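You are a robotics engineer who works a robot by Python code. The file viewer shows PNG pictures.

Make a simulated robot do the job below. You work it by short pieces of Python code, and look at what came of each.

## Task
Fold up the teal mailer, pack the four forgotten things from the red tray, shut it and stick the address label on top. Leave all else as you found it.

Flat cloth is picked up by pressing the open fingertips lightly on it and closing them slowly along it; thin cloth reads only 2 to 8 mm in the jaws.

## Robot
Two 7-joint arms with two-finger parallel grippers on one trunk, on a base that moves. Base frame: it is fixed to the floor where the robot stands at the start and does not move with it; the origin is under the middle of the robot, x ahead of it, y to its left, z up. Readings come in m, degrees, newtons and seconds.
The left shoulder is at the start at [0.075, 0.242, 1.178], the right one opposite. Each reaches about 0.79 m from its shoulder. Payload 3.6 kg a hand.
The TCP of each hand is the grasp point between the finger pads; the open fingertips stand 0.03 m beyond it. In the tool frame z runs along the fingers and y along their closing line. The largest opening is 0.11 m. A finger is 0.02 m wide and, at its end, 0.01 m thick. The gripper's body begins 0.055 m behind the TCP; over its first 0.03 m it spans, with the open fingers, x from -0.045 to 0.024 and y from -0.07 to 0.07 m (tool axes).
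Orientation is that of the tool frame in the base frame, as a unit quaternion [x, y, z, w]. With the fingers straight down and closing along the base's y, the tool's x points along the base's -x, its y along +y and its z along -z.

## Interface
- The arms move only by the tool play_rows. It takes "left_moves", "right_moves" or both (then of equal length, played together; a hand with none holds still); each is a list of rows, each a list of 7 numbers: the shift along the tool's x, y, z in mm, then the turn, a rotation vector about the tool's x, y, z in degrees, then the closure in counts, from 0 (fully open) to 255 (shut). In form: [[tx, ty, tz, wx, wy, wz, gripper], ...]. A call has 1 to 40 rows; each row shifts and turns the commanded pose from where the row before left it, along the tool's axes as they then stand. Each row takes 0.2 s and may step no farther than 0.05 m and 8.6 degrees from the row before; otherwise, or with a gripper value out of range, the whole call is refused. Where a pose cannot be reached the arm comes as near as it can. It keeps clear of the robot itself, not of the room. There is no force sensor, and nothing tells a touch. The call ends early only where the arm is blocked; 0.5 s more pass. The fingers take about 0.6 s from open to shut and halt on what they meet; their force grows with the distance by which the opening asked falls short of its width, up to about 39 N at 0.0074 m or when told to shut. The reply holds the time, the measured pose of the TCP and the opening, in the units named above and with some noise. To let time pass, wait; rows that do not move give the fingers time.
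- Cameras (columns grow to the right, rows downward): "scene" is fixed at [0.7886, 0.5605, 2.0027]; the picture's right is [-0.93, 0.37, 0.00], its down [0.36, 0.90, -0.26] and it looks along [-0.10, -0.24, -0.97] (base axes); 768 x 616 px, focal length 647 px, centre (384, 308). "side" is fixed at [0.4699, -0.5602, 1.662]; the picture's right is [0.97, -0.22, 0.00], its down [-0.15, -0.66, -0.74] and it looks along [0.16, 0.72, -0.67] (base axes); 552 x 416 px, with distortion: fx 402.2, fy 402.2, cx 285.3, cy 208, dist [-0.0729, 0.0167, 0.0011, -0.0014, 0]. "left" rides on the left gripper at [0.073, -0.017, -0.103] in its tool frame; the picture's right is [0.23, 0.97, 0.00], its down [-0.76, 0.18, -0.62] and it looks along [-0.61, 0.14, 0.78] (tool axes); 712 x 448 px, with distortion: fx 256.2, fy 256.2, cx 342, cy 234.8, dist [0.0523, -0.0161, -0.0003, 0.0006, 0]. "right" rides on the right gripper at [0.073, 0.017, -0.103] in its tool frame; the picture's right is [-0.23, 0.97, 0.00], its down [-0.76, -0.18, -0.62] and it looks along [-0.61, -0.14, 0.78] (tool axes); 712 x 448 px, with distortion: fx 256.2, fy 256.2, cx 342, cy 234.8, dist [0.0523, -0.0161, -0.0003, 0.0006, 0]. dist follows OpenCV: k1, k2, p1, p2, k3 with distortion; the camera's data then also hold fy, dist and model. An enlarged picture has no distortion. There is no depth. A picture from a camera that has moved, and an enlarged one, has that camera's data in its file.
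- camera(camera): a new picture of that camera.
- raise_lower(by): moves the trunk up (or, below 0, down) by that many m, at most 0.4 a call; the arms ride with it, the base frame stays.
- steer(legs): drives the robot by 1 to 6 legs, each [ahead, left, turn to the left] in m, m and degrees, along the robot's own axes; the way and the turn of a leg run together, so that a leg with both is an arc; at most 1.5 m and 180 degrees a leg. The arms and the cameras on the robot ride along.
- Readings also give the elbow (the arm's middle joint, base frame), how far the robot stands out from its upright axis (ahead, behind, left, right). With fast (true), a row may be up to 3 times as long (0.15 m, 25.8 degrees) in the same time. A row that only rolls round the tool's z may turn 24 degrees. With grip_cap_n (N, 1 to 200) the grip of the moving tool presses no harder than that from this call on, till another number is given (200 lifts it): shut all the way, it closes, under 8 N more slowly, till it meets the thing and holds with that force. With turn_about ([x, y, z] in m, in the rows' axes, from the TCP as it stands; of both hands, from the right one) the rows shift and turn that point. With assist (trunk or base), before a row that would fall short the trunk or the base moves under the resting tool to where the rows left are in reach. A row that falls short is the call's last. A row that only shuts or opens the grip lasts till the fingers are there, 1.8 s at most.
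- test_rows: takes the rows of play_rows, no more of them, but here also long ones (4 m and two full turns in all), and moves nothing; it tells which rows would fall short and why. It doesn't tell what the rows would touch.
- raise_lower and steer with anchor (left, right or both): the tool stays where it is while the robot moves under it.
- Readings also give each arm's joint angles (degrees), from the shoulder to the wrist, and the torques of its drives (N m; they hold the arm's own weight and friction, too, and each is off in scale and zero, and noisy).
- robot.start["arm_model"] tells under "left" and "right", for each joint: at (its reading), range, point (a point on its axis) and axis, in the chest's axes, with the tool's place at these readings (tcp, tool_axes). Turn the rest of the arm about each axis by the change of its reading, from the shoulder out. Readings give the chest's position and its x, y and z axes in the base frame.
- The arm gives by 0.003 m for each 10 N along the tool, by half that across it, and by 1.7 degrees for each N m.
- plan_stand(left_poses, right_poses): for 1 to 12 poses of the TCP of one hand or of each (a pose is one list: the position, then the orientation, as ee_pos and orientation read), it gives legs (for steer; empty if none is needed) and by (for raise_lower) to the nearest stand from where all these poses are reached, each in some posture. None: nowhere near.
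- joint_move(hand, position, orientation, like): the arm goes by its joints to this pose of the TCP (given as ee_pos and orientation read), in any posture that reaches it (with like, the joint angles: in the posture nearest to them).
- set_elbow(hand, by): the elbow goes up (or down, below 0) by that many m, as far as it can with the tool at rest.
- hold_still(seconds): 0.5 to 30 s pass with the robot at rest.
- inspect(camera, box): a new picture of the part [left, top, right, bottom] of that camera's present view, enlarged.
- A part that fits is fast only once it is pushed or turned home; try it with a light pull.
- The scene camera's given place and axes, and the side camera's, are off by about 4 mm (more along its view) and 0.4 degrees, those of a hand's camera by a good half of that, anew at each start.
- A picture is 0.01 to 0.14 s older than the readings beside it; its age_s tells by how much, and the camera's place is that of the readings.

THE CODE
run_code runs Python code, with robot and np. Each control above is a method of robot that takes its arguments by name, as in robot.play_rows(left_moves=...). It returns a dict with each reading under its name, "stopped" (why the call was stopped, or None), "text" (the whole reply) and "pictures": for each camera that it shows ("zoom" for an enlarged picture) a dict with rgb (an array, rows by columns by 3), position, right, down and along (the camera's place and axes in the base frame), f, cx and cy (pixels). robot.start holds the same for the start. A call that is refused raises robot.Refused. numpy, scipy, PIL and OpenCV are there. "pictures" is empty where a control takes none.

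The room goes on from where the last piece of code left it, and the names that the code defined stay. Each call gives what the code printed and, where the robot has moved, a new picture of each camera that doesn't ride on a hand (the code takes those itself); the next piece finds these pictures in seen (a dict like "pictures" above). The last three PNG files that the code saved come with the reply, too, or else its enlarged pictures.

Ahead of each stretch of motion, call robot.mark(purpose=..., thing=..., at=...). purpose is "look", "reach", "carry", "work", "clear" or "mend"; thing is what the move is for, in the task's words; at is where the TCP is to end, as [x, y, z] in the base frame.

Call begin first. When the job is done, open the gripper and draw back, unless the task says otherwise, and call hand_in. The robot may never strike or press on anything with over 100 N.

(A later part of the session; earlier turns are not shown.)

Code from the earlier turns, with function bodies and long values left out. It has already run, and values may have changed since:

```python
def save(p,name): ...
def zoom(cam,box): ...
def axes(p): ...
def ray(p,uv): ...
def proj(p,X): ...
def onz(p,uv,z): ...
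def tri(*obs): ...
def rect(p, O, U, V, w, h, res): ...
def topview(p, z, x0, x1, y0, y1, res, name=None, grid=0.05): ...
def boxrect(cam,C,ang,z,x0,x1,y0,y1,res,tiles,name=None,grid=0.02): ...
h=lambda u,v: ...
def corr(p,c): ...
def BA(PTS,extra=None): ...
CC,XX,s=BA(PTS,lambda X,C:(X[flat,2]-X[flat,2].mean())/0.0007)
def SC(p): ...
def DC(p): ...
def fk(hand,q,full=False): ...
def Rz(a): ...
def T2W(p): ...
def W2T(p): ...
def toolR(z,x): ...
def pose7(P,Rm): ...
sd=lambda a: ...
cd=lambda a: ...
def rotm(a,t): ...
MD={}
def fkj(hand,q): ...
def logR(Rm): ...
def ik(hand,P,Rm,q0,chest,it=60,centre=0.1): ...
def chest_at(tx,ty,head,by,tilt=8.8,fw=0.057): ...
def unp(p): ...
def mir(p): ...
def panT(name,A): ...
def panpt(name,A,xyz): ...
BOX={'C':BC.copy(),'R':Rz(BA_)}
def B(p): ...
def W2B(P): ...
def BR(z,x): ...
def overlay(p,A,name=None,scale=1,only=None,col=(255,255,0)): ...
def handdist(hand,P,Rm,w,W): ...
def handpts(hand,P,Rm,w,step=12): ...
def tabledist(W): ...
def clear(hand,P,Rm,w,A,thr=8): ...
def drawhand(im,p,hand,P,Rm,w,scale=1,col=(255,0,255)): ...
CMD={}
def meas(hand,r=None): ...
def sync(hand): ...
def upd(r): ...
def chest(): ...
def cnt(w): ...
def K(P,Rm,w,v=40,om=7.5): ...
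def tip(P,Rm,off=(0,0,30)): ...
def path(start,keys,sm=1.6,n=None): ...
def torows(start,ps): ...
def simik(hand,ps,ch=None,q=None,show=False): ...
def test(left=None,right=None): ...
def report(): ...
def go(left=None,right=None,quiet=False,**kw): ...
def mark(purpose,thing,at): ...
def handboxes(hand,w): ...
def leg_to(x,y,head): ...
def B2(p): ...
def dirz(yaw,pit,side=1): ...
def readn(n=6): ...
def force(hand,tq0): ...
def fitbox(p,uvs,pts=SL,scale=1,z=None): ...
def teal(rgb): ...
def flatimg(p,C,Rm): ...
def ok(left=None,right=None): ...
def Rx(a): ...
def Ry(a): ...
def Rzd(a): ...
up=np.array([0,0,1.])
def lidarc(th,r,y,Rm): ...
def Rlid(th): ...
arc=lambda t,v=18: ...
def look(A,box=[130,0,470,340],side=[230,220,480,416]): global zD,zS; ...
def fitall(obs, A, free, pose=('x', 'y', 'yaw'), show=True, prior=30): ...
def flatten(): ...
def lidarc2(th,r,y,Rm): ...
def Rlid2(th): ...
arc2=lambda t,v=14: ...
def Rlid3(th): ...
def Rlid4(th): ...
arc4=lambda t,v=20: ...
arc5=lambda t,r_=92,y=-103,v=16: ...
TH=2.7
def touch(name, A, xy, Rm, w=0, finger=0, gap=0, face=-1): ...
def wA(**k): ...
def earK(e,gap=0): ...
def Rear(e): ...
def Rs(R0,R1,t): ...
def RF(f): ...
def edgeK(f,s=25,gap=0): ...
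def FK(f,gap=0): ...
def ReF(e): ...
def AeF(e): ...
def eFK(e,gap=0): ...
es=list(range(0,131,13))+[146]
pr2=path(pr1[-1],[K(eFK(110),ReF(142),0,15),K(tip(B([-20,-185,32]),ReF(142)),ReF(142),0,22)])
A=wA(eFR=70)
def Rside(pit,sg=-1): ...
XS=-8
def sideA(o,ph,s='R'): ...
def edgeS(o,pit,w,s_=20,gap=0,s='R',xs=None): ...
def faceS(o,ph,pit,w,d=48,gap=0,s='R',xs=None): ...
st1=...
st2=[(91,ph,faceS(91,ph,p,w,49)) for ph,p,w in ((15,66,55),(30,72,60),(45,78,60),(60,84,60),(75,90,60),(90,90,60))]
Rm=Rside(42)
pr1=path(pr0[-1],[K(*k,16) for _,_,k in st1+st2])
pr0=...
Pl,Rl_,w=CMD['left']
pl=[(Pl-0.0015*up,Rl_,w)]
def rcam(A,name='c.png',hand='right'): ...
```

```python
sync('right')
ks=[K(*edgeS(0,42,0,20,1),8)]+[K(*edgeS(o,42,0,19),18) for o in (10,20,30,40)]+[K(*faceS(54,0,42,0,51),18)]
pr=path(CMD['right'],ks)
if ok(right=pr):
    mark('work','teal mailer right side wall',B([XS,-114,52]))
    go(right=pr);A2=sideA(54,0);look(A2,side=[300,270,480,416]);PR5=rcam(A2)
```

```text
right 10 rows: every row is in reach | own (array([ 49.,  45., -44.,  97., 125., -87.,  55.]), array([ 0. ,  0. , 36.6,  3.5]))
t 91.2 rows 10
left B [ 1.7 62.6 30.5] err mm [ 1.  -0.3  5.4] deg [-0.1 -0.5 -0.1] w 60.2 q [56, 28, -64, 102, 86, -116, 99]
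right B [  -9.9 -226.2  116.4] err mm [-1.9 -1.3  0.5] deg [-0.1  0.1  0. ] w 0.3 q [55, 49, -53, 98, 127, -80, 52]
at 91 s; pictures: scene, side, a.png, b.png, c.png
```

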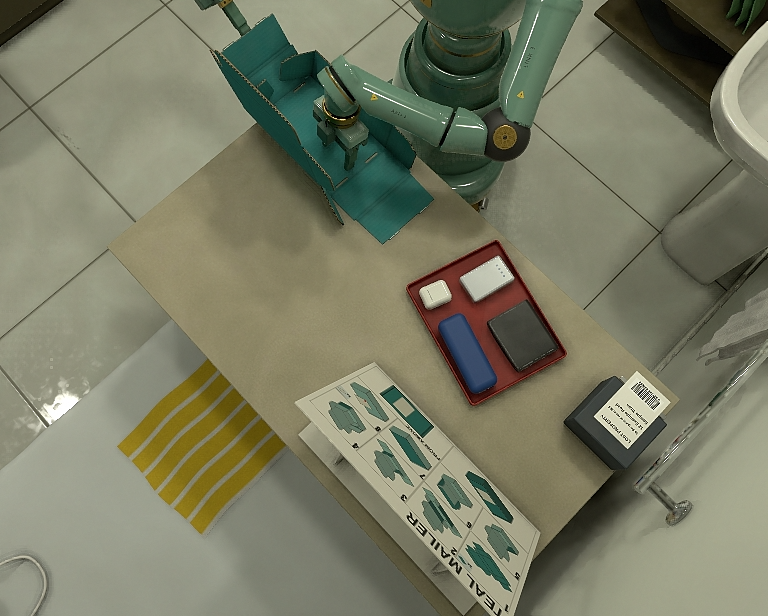

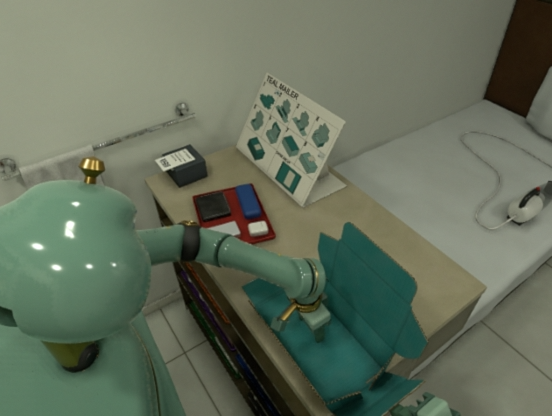

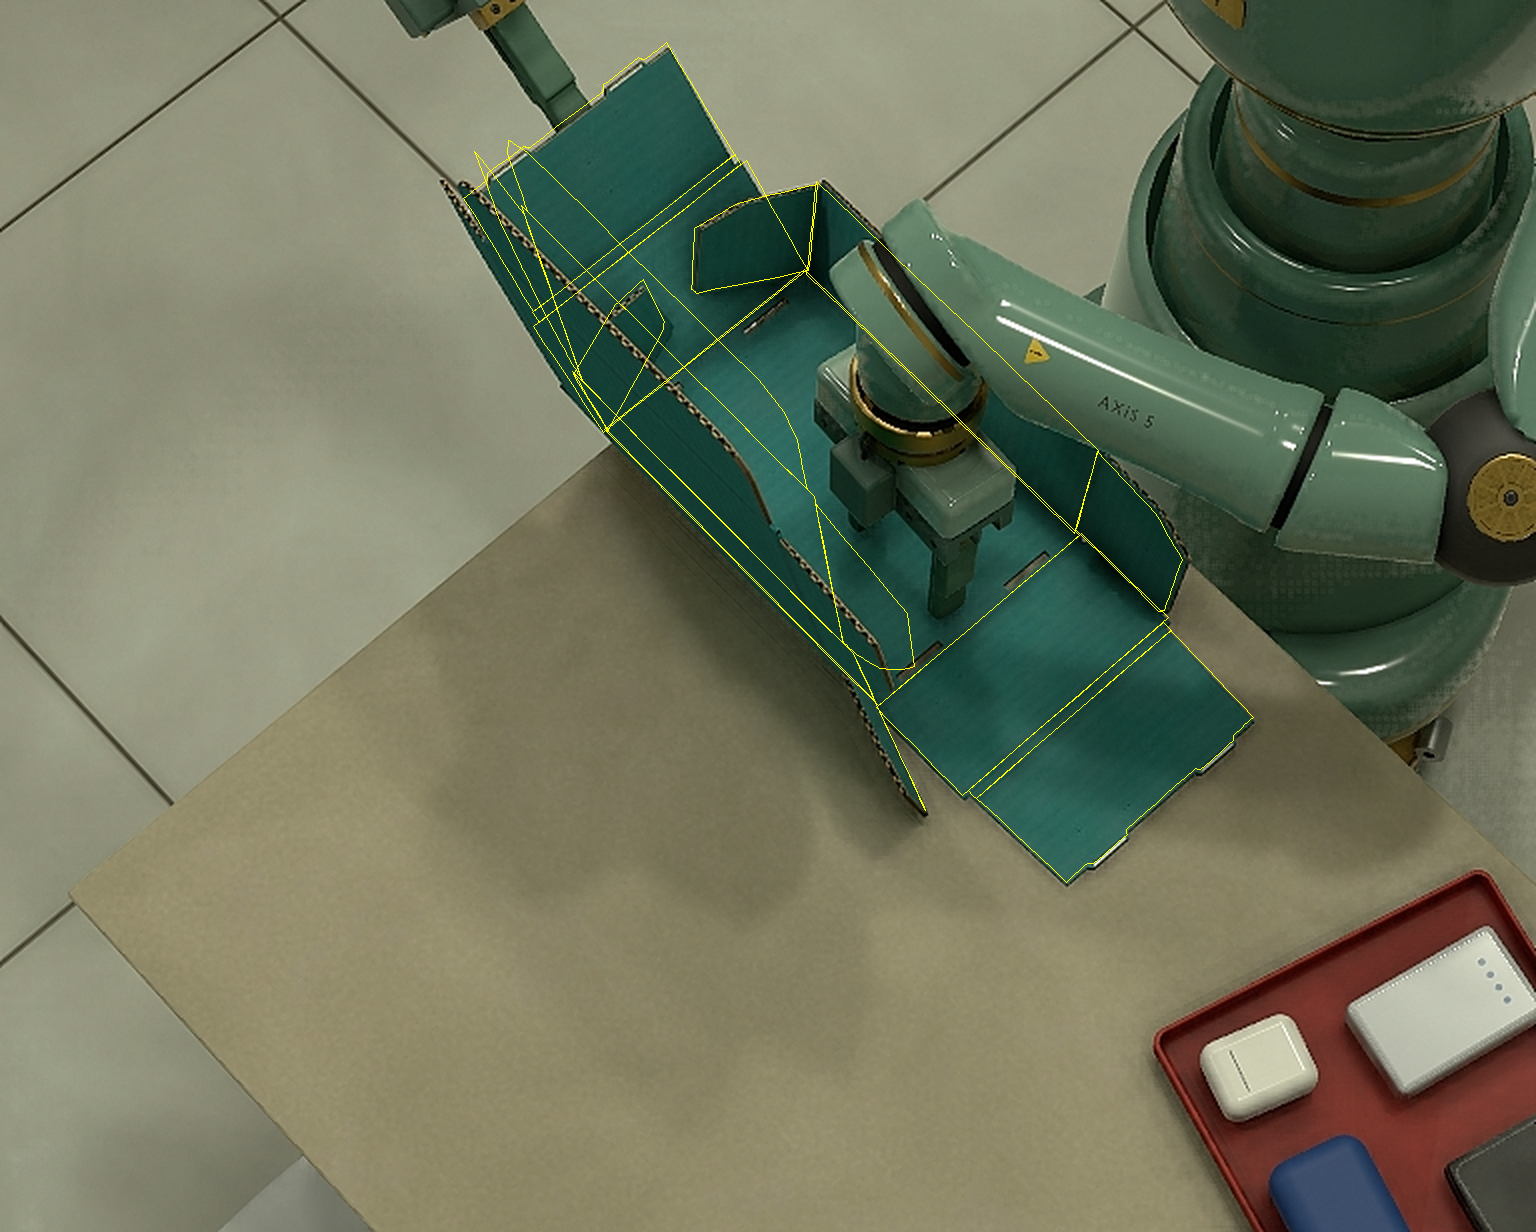

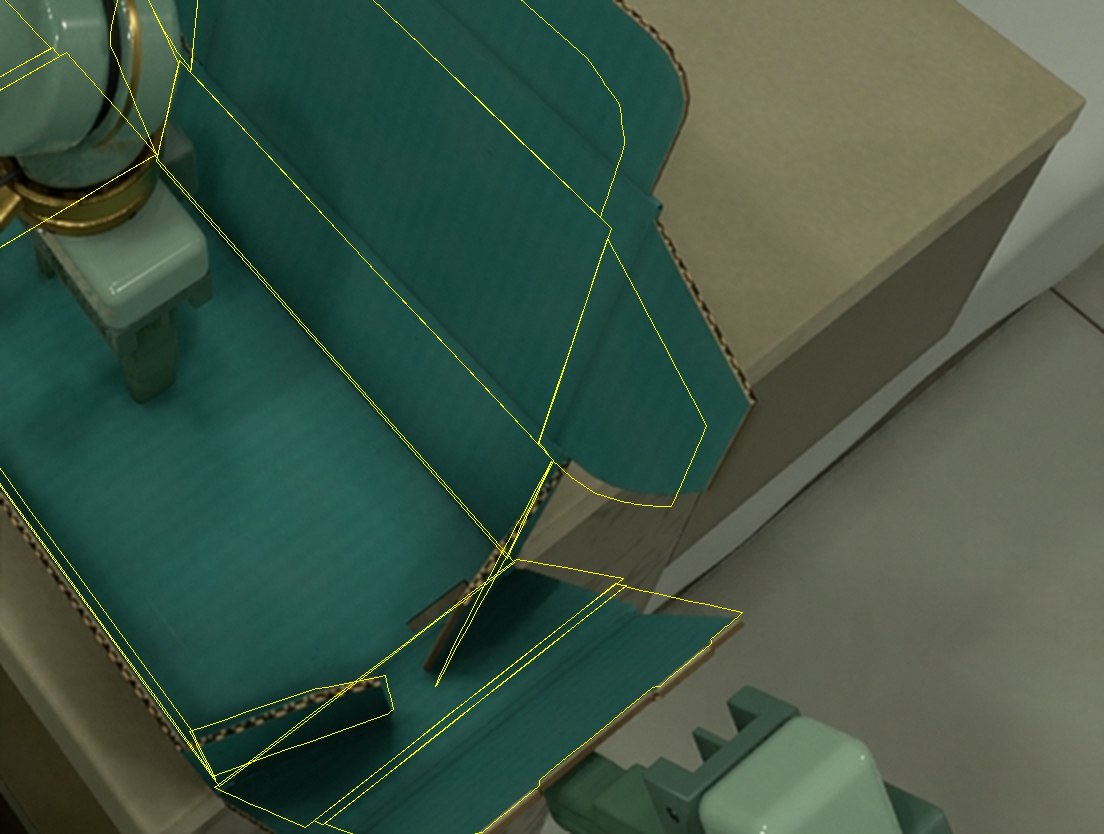

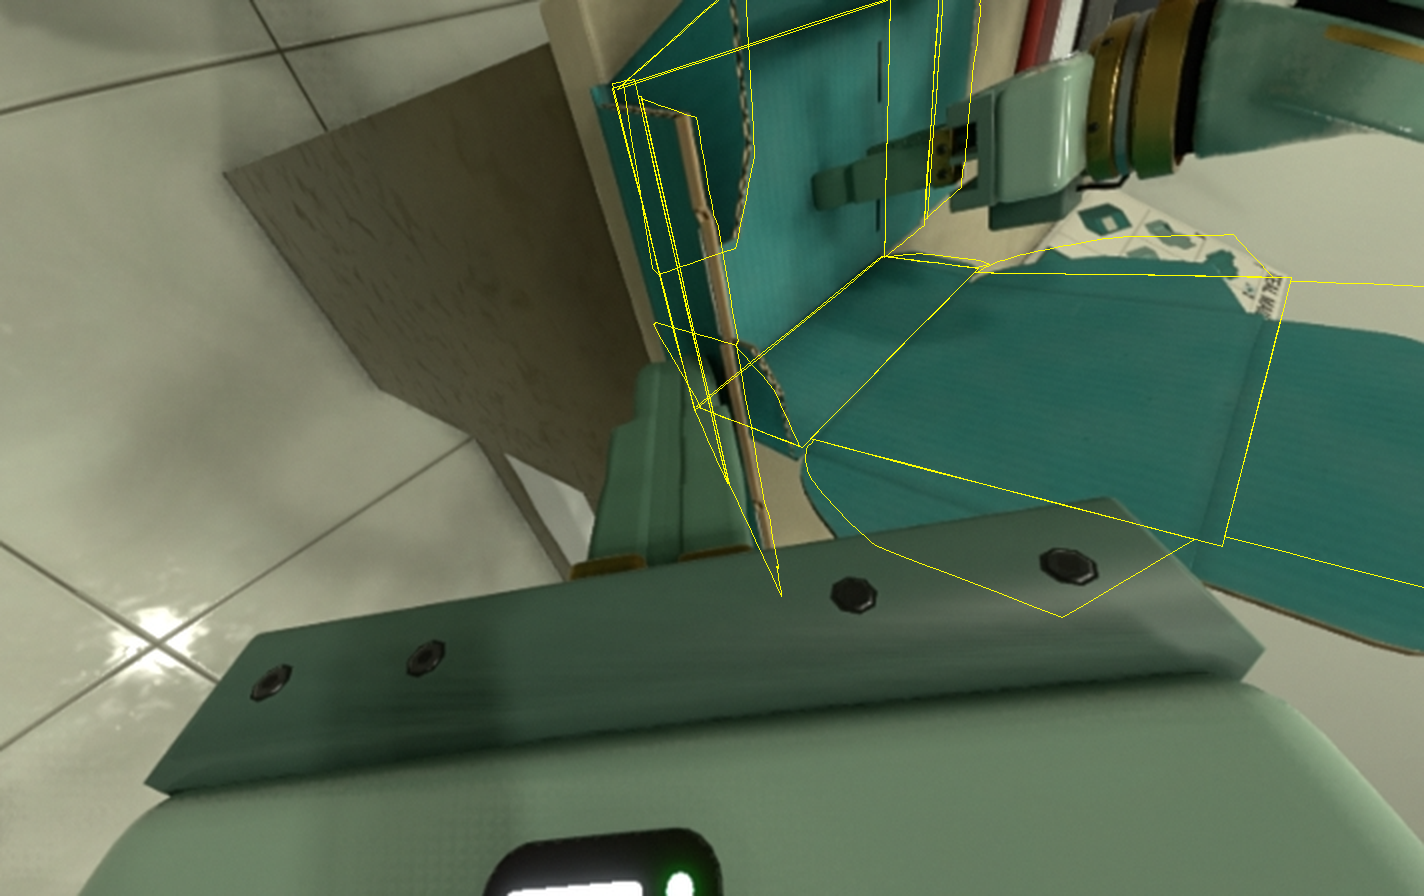

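```python
ks=[K(*faceS(o,ph,p,w,51),15) for o,ph,p,w in ((60,5,45,0),(68,12,50,10),(77,18,56,25),(85,22,62,42),(90,28,68,58))]
pr=path(CMD['right'],ks)
print([round(p[2]) for p in pr])
if ok(right=pr):
    go(right=pr);A=wA(K=74,F=70,eKR=90,eFR=90);A2=sideA(90,28);look(A2,side=[300,270,480,416]);PR5=rcam(A2)
```

```text
[0, 1, 5, 13, 23, 37, 52, 58]
right 8 rows: every row is in reach | own (array([ 76.,  34., -71., 102., 112., -96.,  90.]), array([ 0. ,  0. , 38.1,  6.5]))
t 93.1 rows 8
left B [ 1.7 62.6 30.5] err mm [ 1.  -0.3  5.4] deg [-0.1 -0.5 -0.1] w 60.2 q [56, 28, -64, 102, 86, -116, 99]
right B [  -9.5 -140.2  140.5] err mm [-1.5 -0.4  1. ] deg [ 0.1 -0.2 -0.2] w 57.7 q [77, 34, -72, 103, 112, -95, 90]
at 93 s; pictures: scene, side, a.png, b.png, c.png
```

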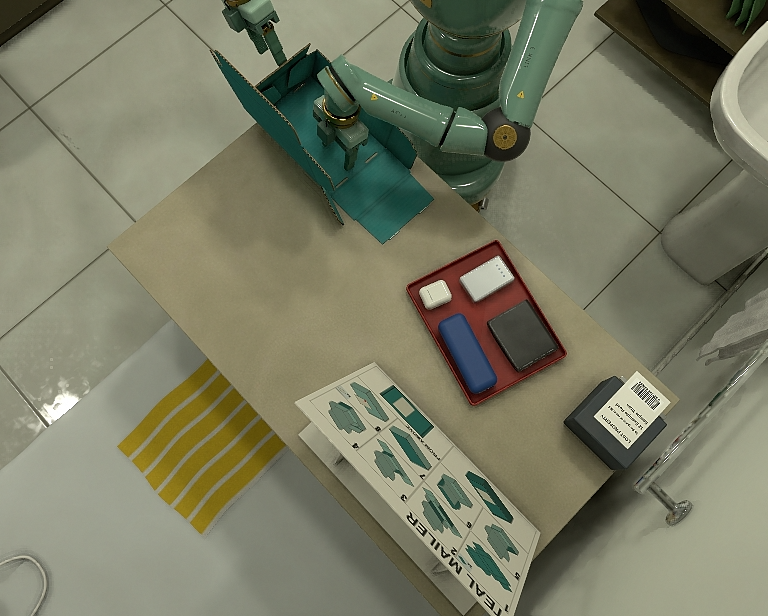

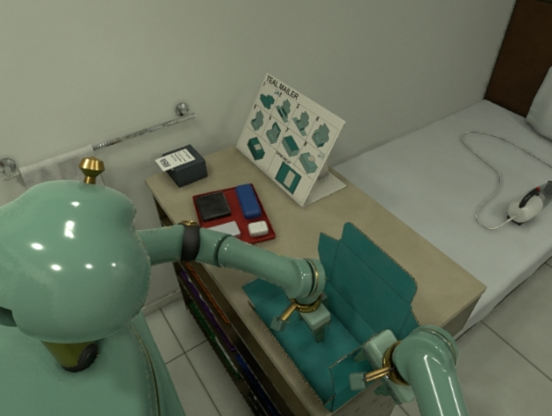

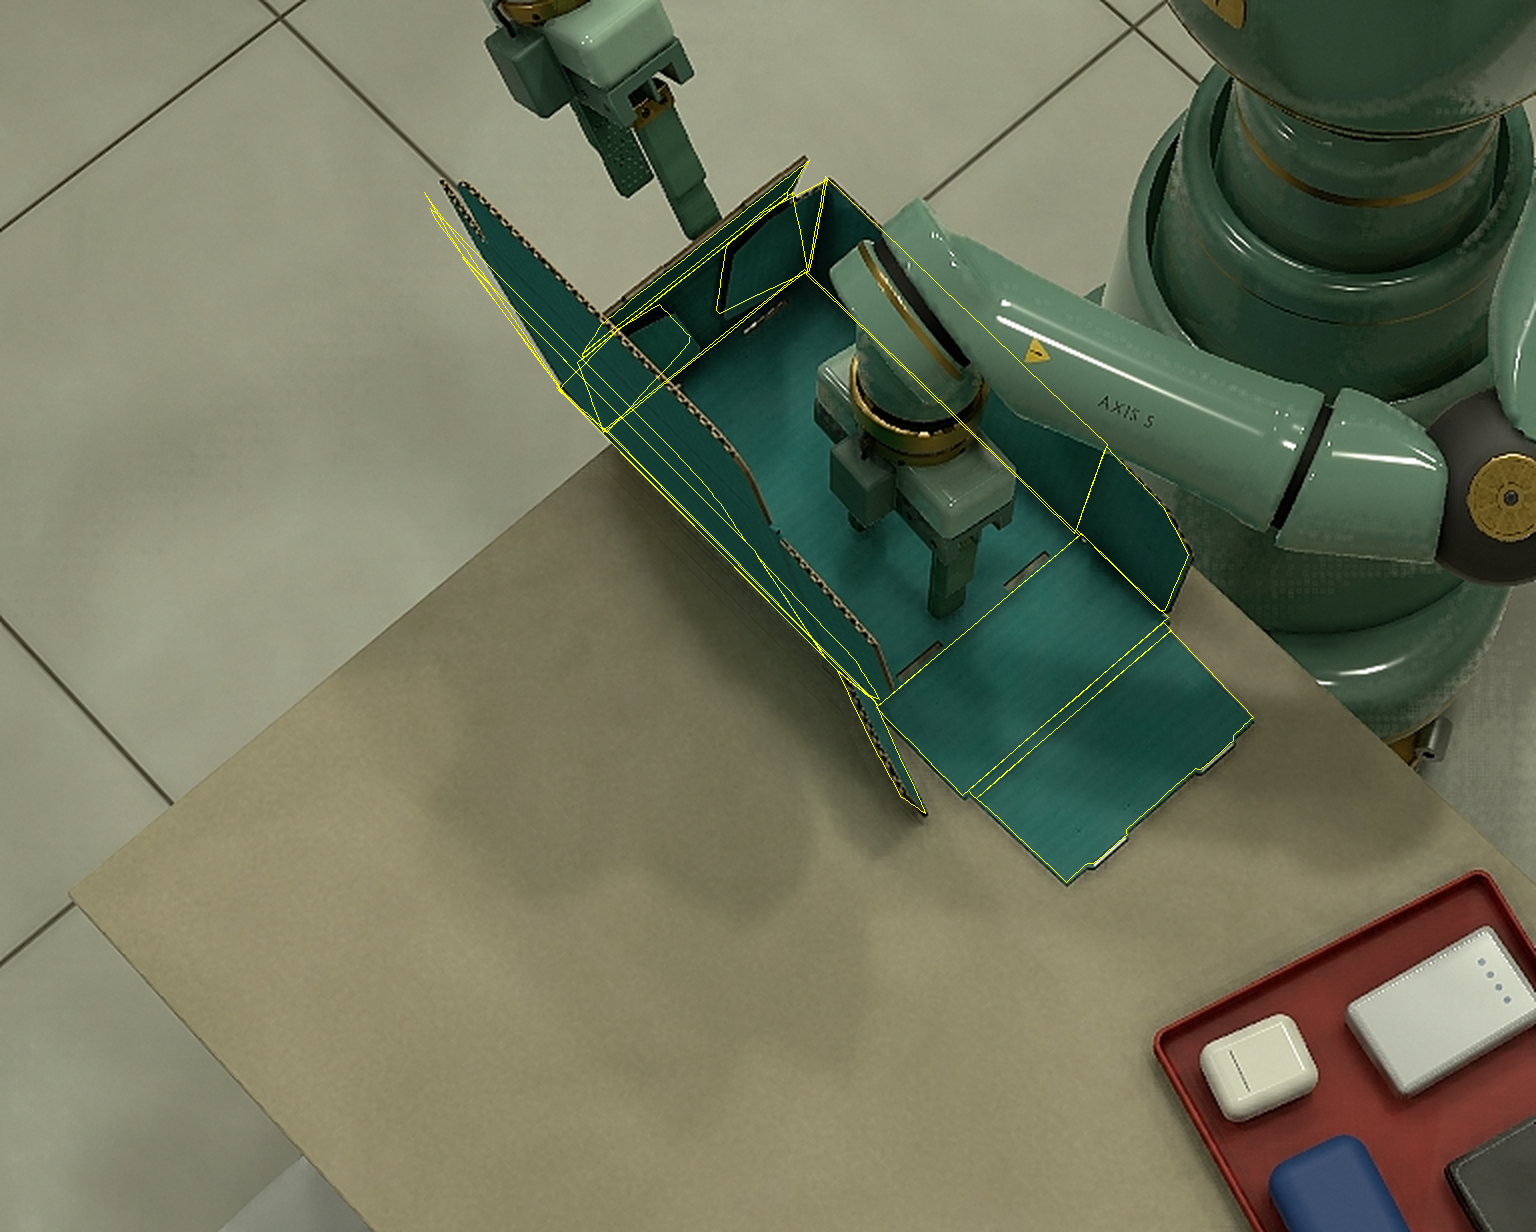

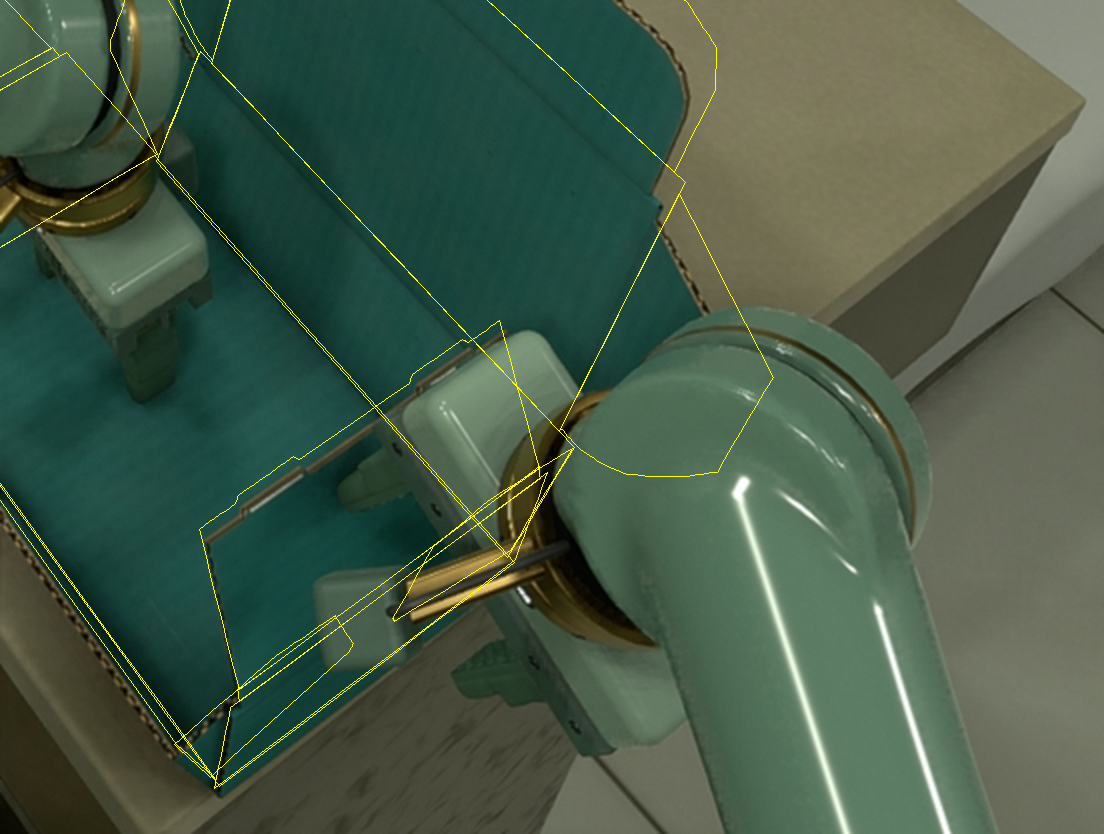

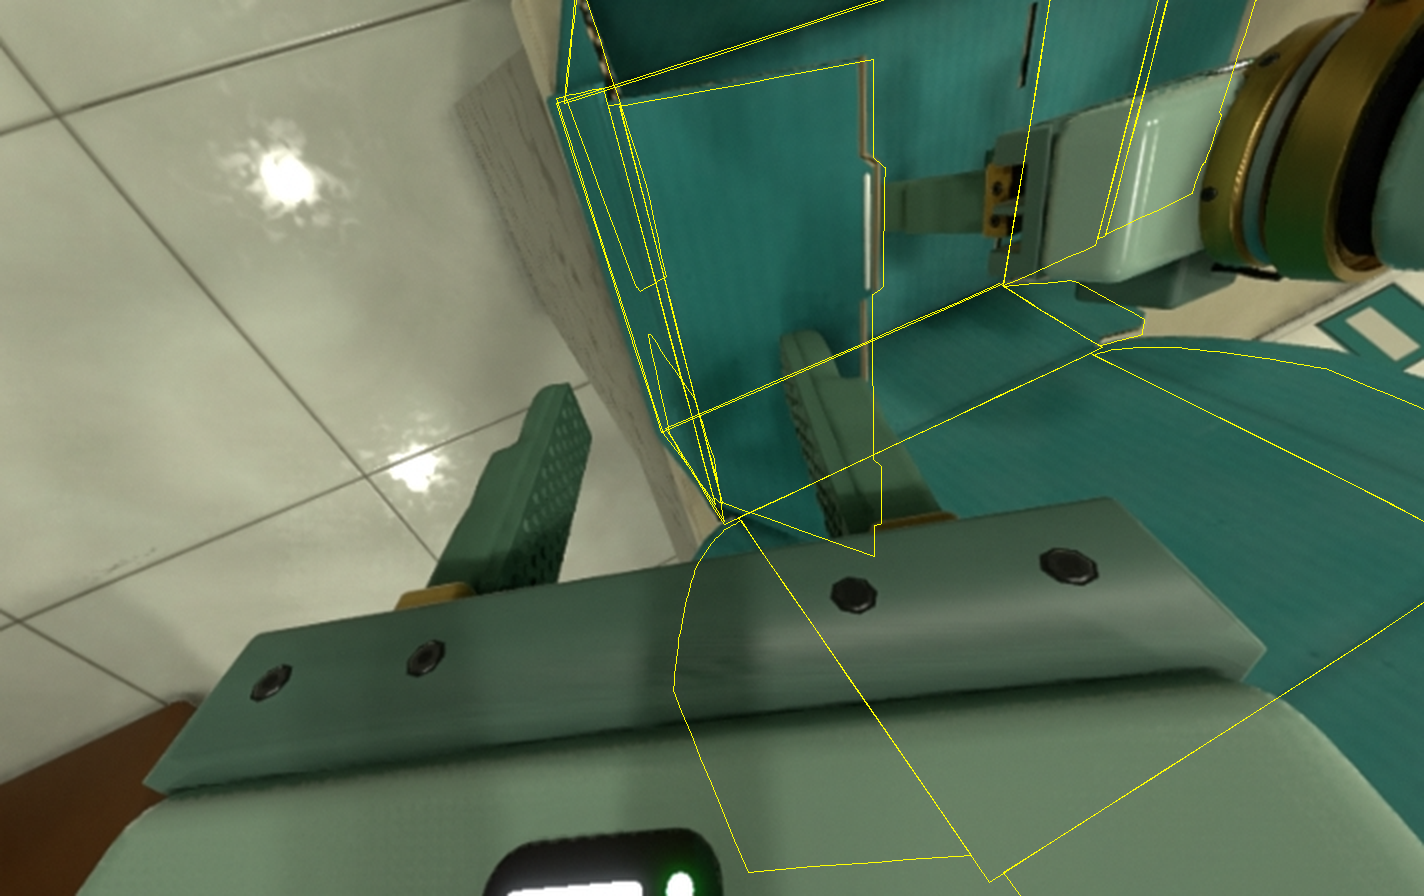

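```python
A=wA(K=77.5)
ks=[K(*faceS(90,ph,p,60,50),11) for ph,p in ((45,76),(60,83),(75,90),(88,90))]
ks=[(P,Rm,58.,v,om) for P,Rm,w,v,om in ks]
pr=path(CMD['right'],ks)
if ok(right=pr):
    go(right=pr);A=wA(K=82,F=82,eKR=95,eFR=100);A2=sideA(90,88);look(A2,box=[200,10,360,138],side=[300,270,480,416]);PR5=rcam(A2)
```

```text
right 7 rows: every row is in reach | own (array([  88.,   17.,  -90.,   92.,  113., -105.,  106.]), array([ 0. ,  0. , 40.2,  4.4]))
t 94.8 rows 7
left B [ 1.7 62.6 30.5] err mm [ 1.  -0.3  5.4] deg [-0.1 -0.5 -0.1] w 60.2 q [56, 28, -64, 102, 86, -116, 99]
right B [ -8.3 -98.3 112.8] err mm [-0.3  0.3  3.6] deg [ 0.5 -0.3 -0.2] w 57.6 q [86, 18, -87, 93, 113, -108, 107]
at 95 s; pictures: scene, side, a.png, b.png, c.png
```

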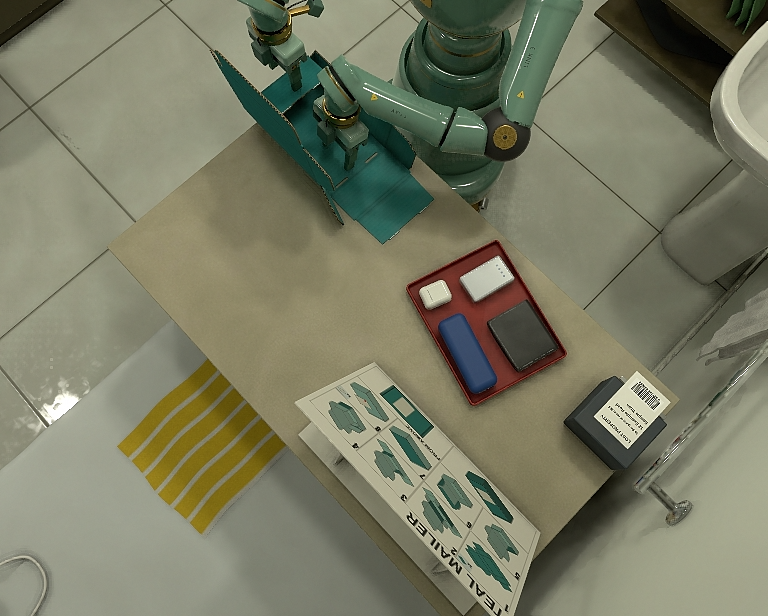

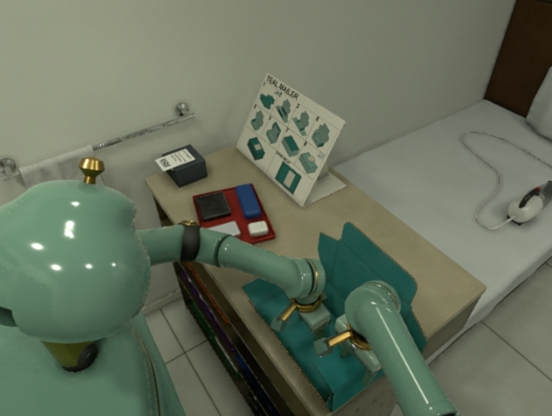

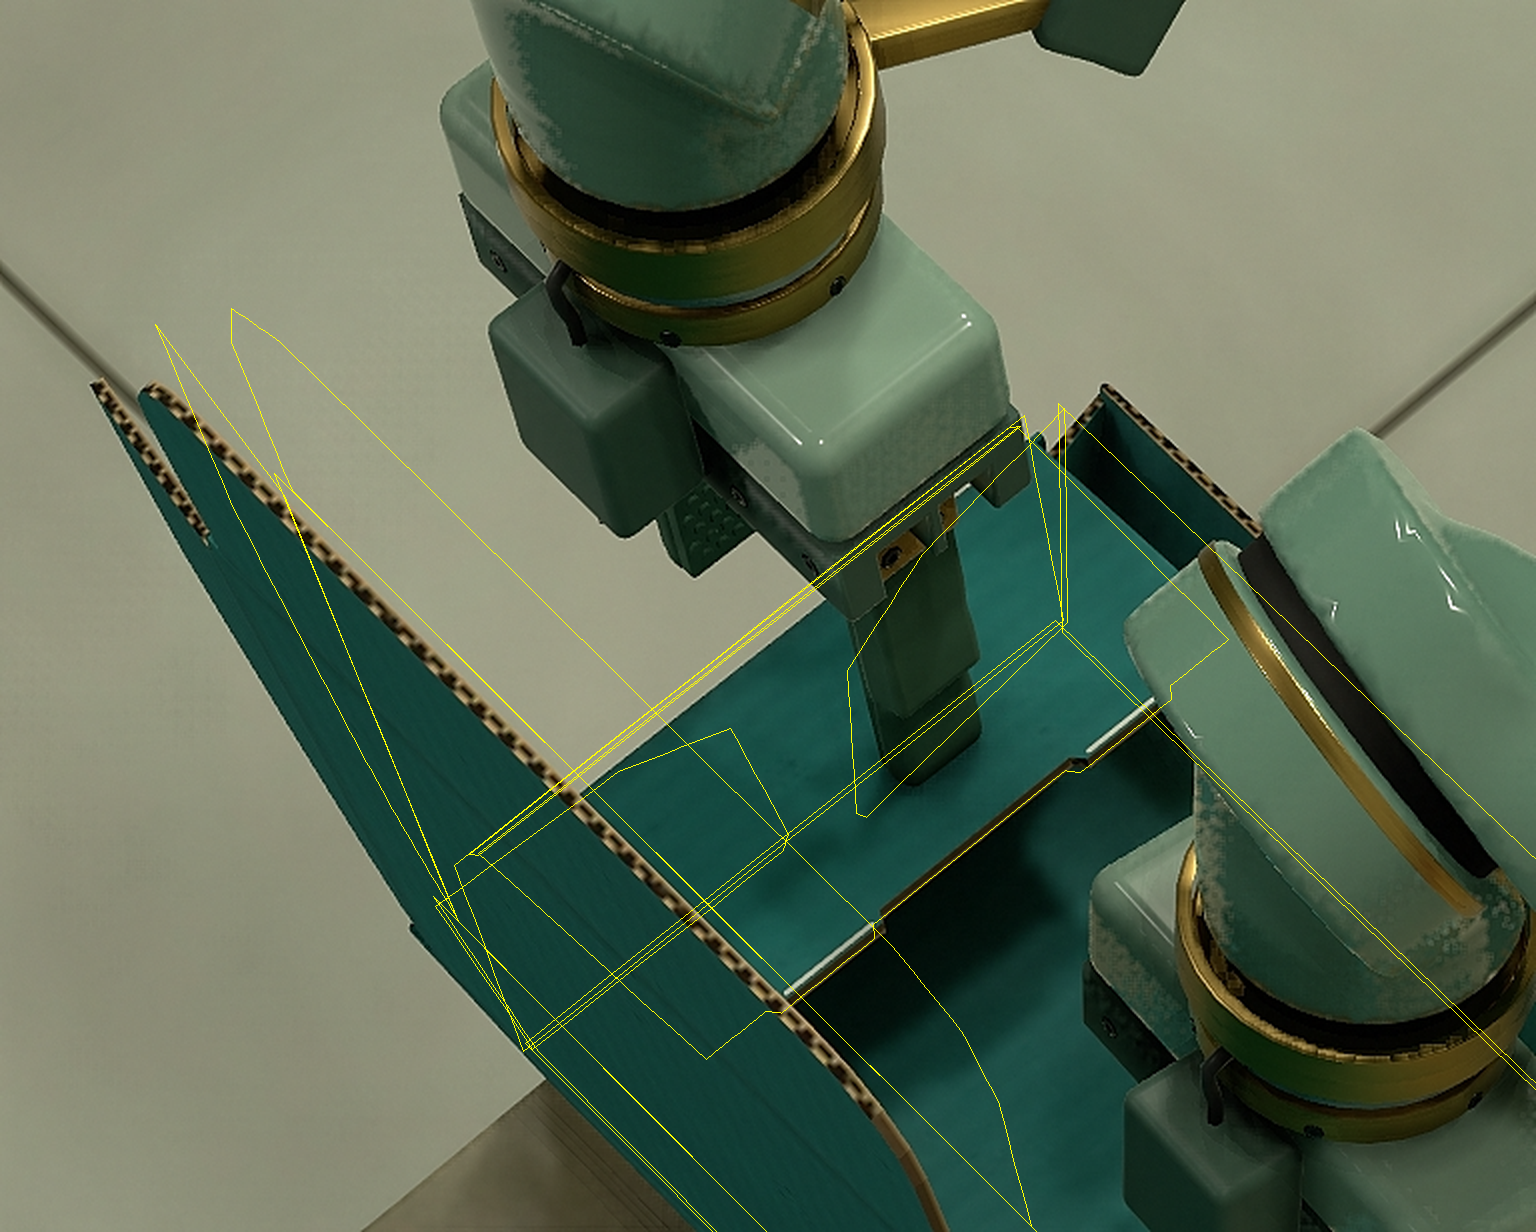

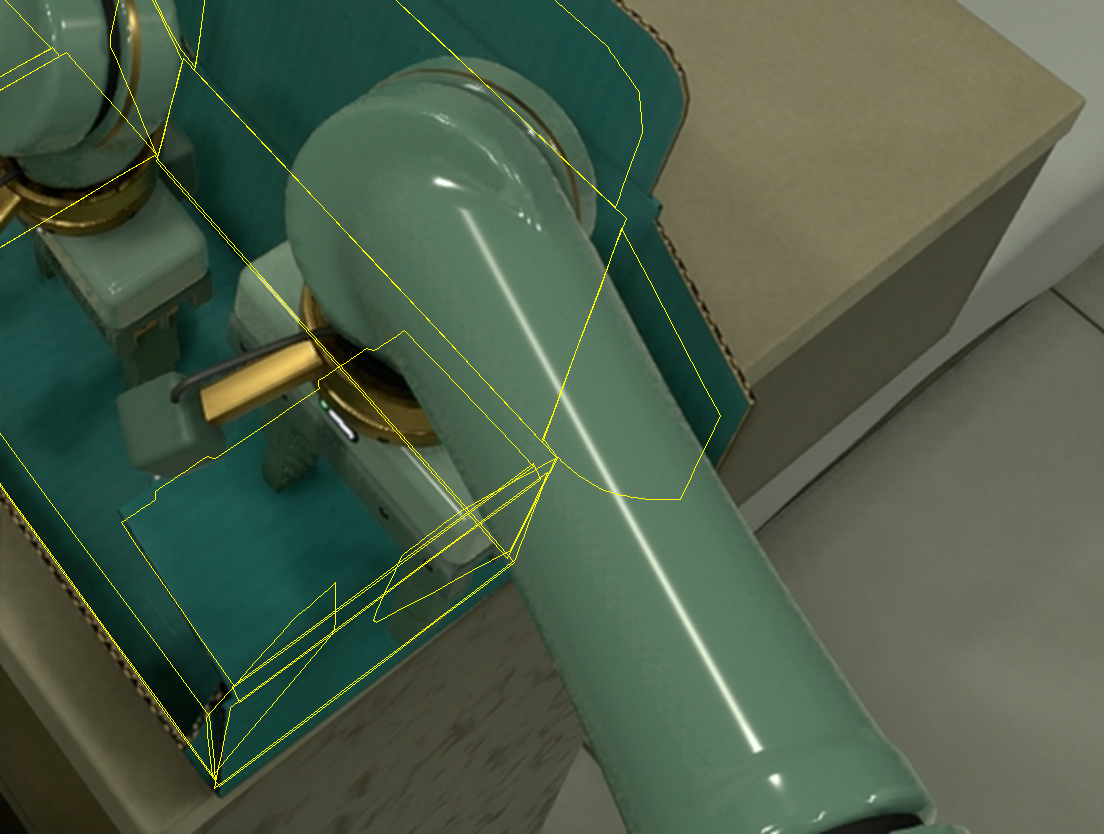

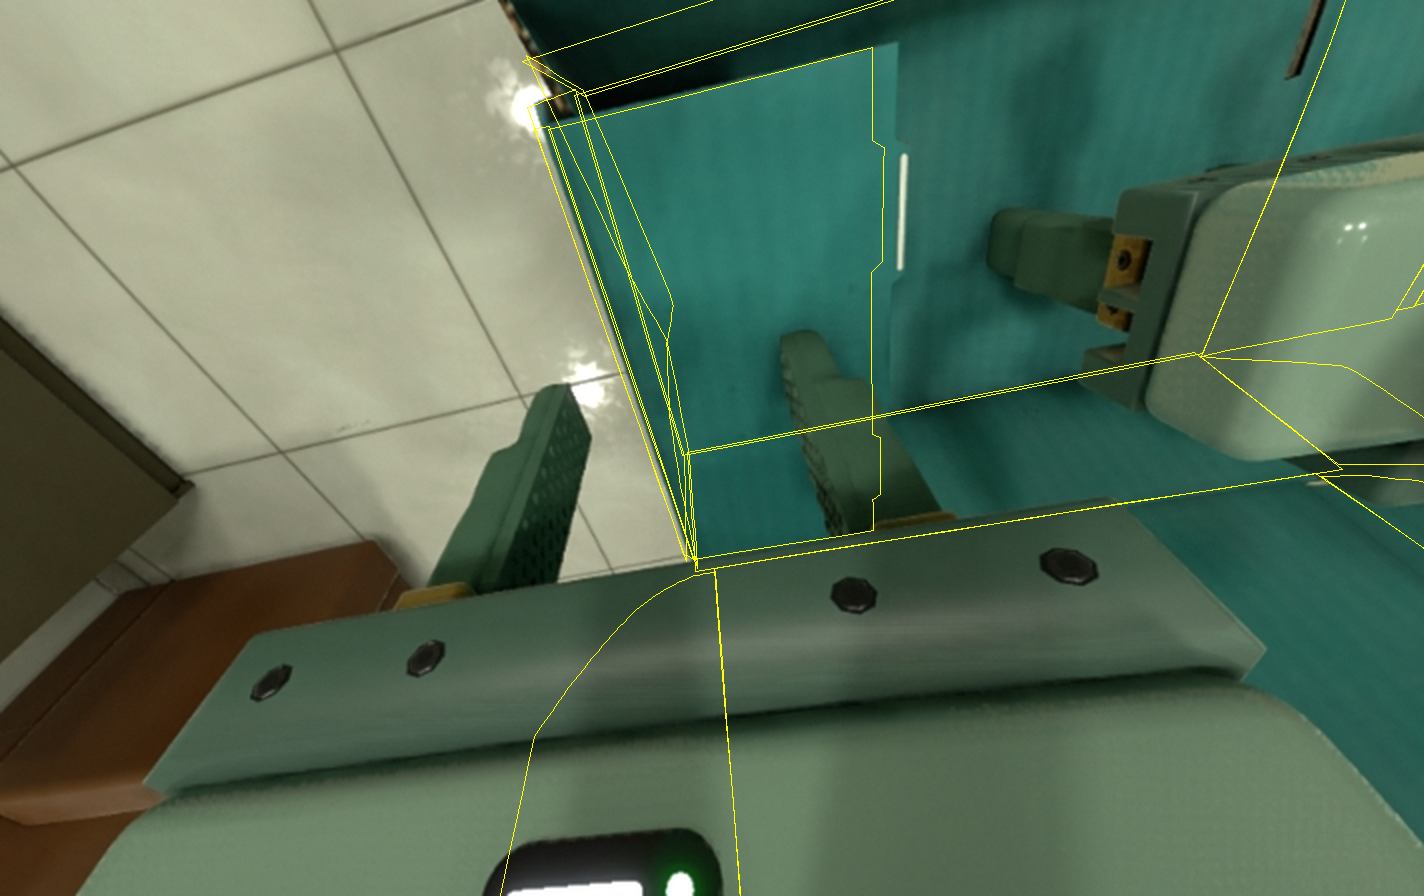

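```python
A=wA(K=77.5,F=71,eKR=100,eFR=105);A2=sideA(93,80)
PL5=rcam(A2,'a.png','left')
save(zoom('left',[0,60,260,330]),'b.png')
save(zoom('side',[315,350,407,416]),'c.png')
print((chest()[0]+chest()[1]@MD['left']['P'][1]-BOX['C'])@BOX['R'],(chest()[0]+chest()[1]@MD['right']['P'][1]-BOX['C'])@BOX['R'])
```

```text
[-0.3987  0.1985  0.3756] [-0.4212 -0.2844  0.3755]
at 95 s; pictures: a.png, b.png, c.png
```

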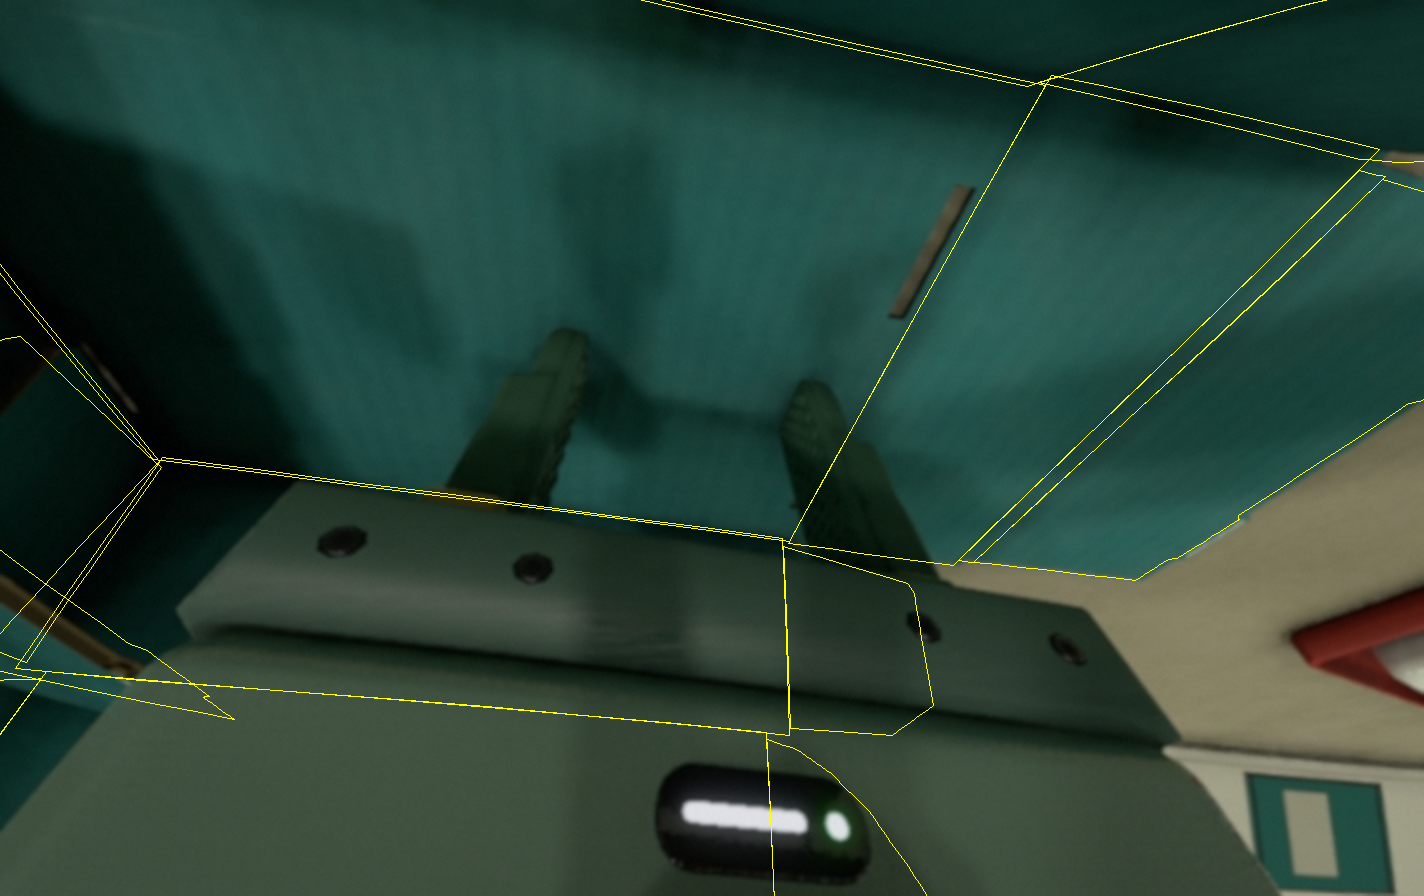

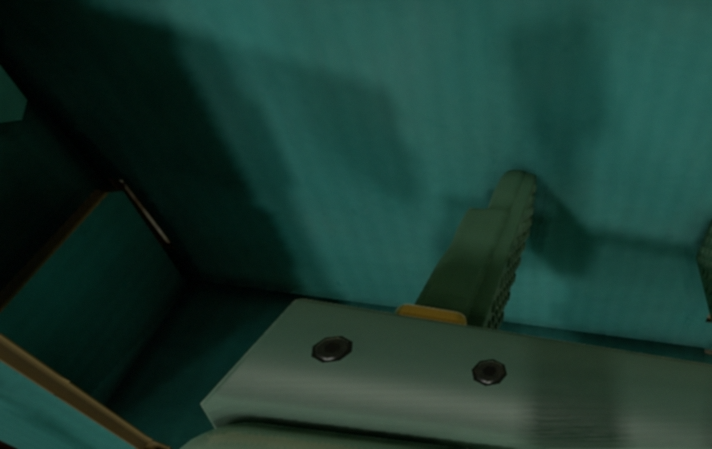

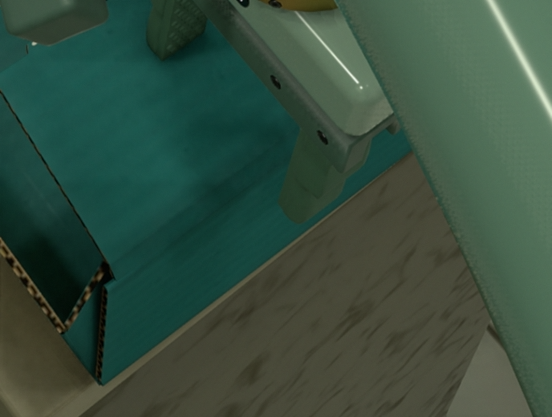

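```python
A2=sideA(93,80)
def RL(yaw,pit): return BR(dirz(yaw,pit,-1),[0,sd(pit),-cd(pit)]) if yaw==0 else BOX['R']@Rzd(yaw)@toolR(dirz(0,pit,-1),[0,sd(pit),-cd(pit)])
Lk=RL(18,32);print((BOX['R'].T@Lk).round(2))
Pl,Rl_,w=CMD['left']
La=Rs(Rl_,Lk,.3);Lb2=Rs(Rl_,Lk,.75)
pK=lambda k,gap=0: touch('K',wA(K=k),(76.5+50,120),Lk,gap=gap)
pl0=path(CMD['left'],[K(Pl+0.022*up,Rl_,60,12),K(tip(B([5,150,35]),La),La,20,30),K(tip(B([50,215,48]),Lb2),Lb2,0,30),K(tip(B([128,200,50]),Lk),Lk,0,28),K(pK(77.5,20),Lk,0,22)])
for i,p in enumerate(pl0):
    c=clear('left',*p,A2,12);dh=min(handdist('right',*meas('right'),58,handpts('left',*p)).values())
    print(i,W2B(p[0]+p[1][:,2]*.03).round(),c,round(dh))
for k,e in ((77.5,-19),(84,10),(91,15)): print(k,W2B(pK(k)+Lk[:,2]*.03).round(),clear('left',pK(k),Lk,0,dict(A2,K=k,eKL=e),12))
pl1=path(pl0[-1],[K(pK(78),Lk,0,10),K(pK(91.5),Lk,0,7)])
print(ok(left=pl0+pl1))
```

```text
[[-0.16  0.95  0.26]
 [ 0.5   0.31 -0.81]
 [-0.85  0.   -0.53]]
0 [ 5. 63. -1.] ['base/f+ -2', 'table -0'] 42
1 [ 5. 63.  9.] ['base/f- 8', 'table 9'] 37
2 [ 5. 73. 18.] [] 46
3 [ 5. 95. 24.] [] 76
4 [  5. 120.  29.] [] 108
5 [  7. 144.  34.] [] 138
6 [ 13. 160.  37.] [] 161
7 [ 22. 173.  39.] [] 181
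8 [ 31. 185.  42.] [] 203
9 [ 39. 198.  44.] [] 226
10 [ 49. 209.  47.] [] 247
11 [ 67. 211.  48.] [] 261
12 [ 93. 207.  49.] [] 267
13 [116. 200.  49.] [] 269
14 [126. 186.  48.] ['eKL/f- 6'] 261
15 [124. 166.  46.] ['eKL/f- -1'] 245
16 [121. 145.  44.] ['eKL/f- -2'] 226
17 [119. 127.  42.] ['eKL/r- -6'] 209
18 [118. 120.  41.] ['eKL/r- -7', 'wL/block 6'] 203
77.5 [ 98. 120.  46.] ['K/f- 1', 'eKL/f+ -4']
84 [ 94. 120.  48.] ['K/f- 3', 'eKL/r- -7', 'wL/block 9']
91 [ 89. 120.  49.] ['K/f- 5', 'eKL/r- -3', 'wL/block 5']
left 25 rows: every row is in reach | own (array([ 35.,  36., -23.,  83., 113., -77., -42.]), array([ 0. ,  0. , 27.5, 18.5]))
True
at 95 s; pictures: scene, side
```

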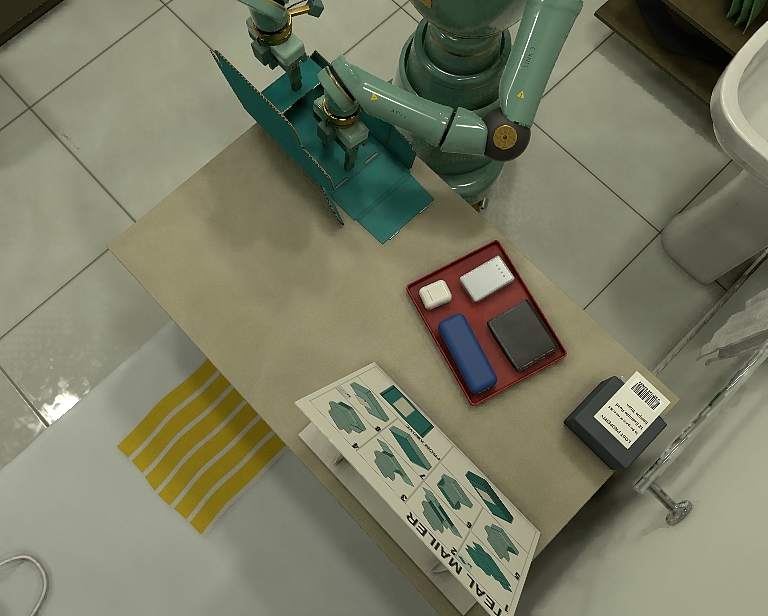

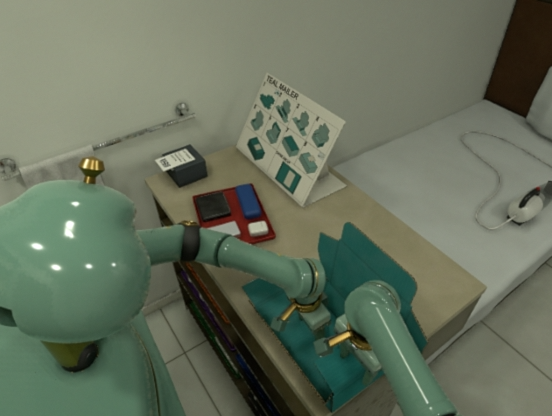

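```python
pl0=path(CMD['left'],[K(Pl+0.022*up,Rl_,60,12),K(tip(B([5,150,35]),La),La,20,30),K(tip(B([50,215,50]),Lb2),Lb2,0,30),K(tip(B([148,205,52]),Lk),Lk,0,30),K(tip(B([146,124,48]),Lk),Lk,0,26)])
for i,p in enumerate(pl0):
    c=clear('left',*p,A2,10)
    if c: print(i,W2B(p[0]+p[1][:,2]*.03).round(),c)
pK=lambda k,gap=0: touch('K',wA(K=k),(76.5+48,124),Lk,gap=gap)
pl1=path(pl0[-1],[K(pK(78,5),Lk,0,13),K(pK(90),Lk,0,7)])
if ok(left=pl0+pl1):
    mark('work','teal mailer back wall',pl1[-1][0])
    go(pl0+pl1);A2=dict(A2,K=89,eKL=15);look(A2);PL5=rcam(A2,'c.png','left')
```

```text
0 [ 5. 63. -1.] ['base/f+ -2', 'table -0']
1 [ 5. 63.  9.] ['base/f- 7', 'table 9']
left 26 rows: every row is in reach | own (array([ 34.,  34., -20.,  82., 112., -79., -42.]), array([ 0. ,  0. , 27.6, 18.3]))
t 100.3 rows 26
left B [ 80.7 148.3  62.9] err mm [-0.9  0.1 -0.2] deg [-0.2 -0.3  0.2] w 0.3 q [39, 42, -34, 83, 118, -68, -47]
right B [ -9.2 -97.3 110.8] err mm [-1.2  1.3  1.6] deg [ 0.2 -0.  -0. ] w 57.5 q [86, 18, -87, 93, 113, -108, 107]
at 101 s; pictures: scene, side, a.png, b.png, c.png
```

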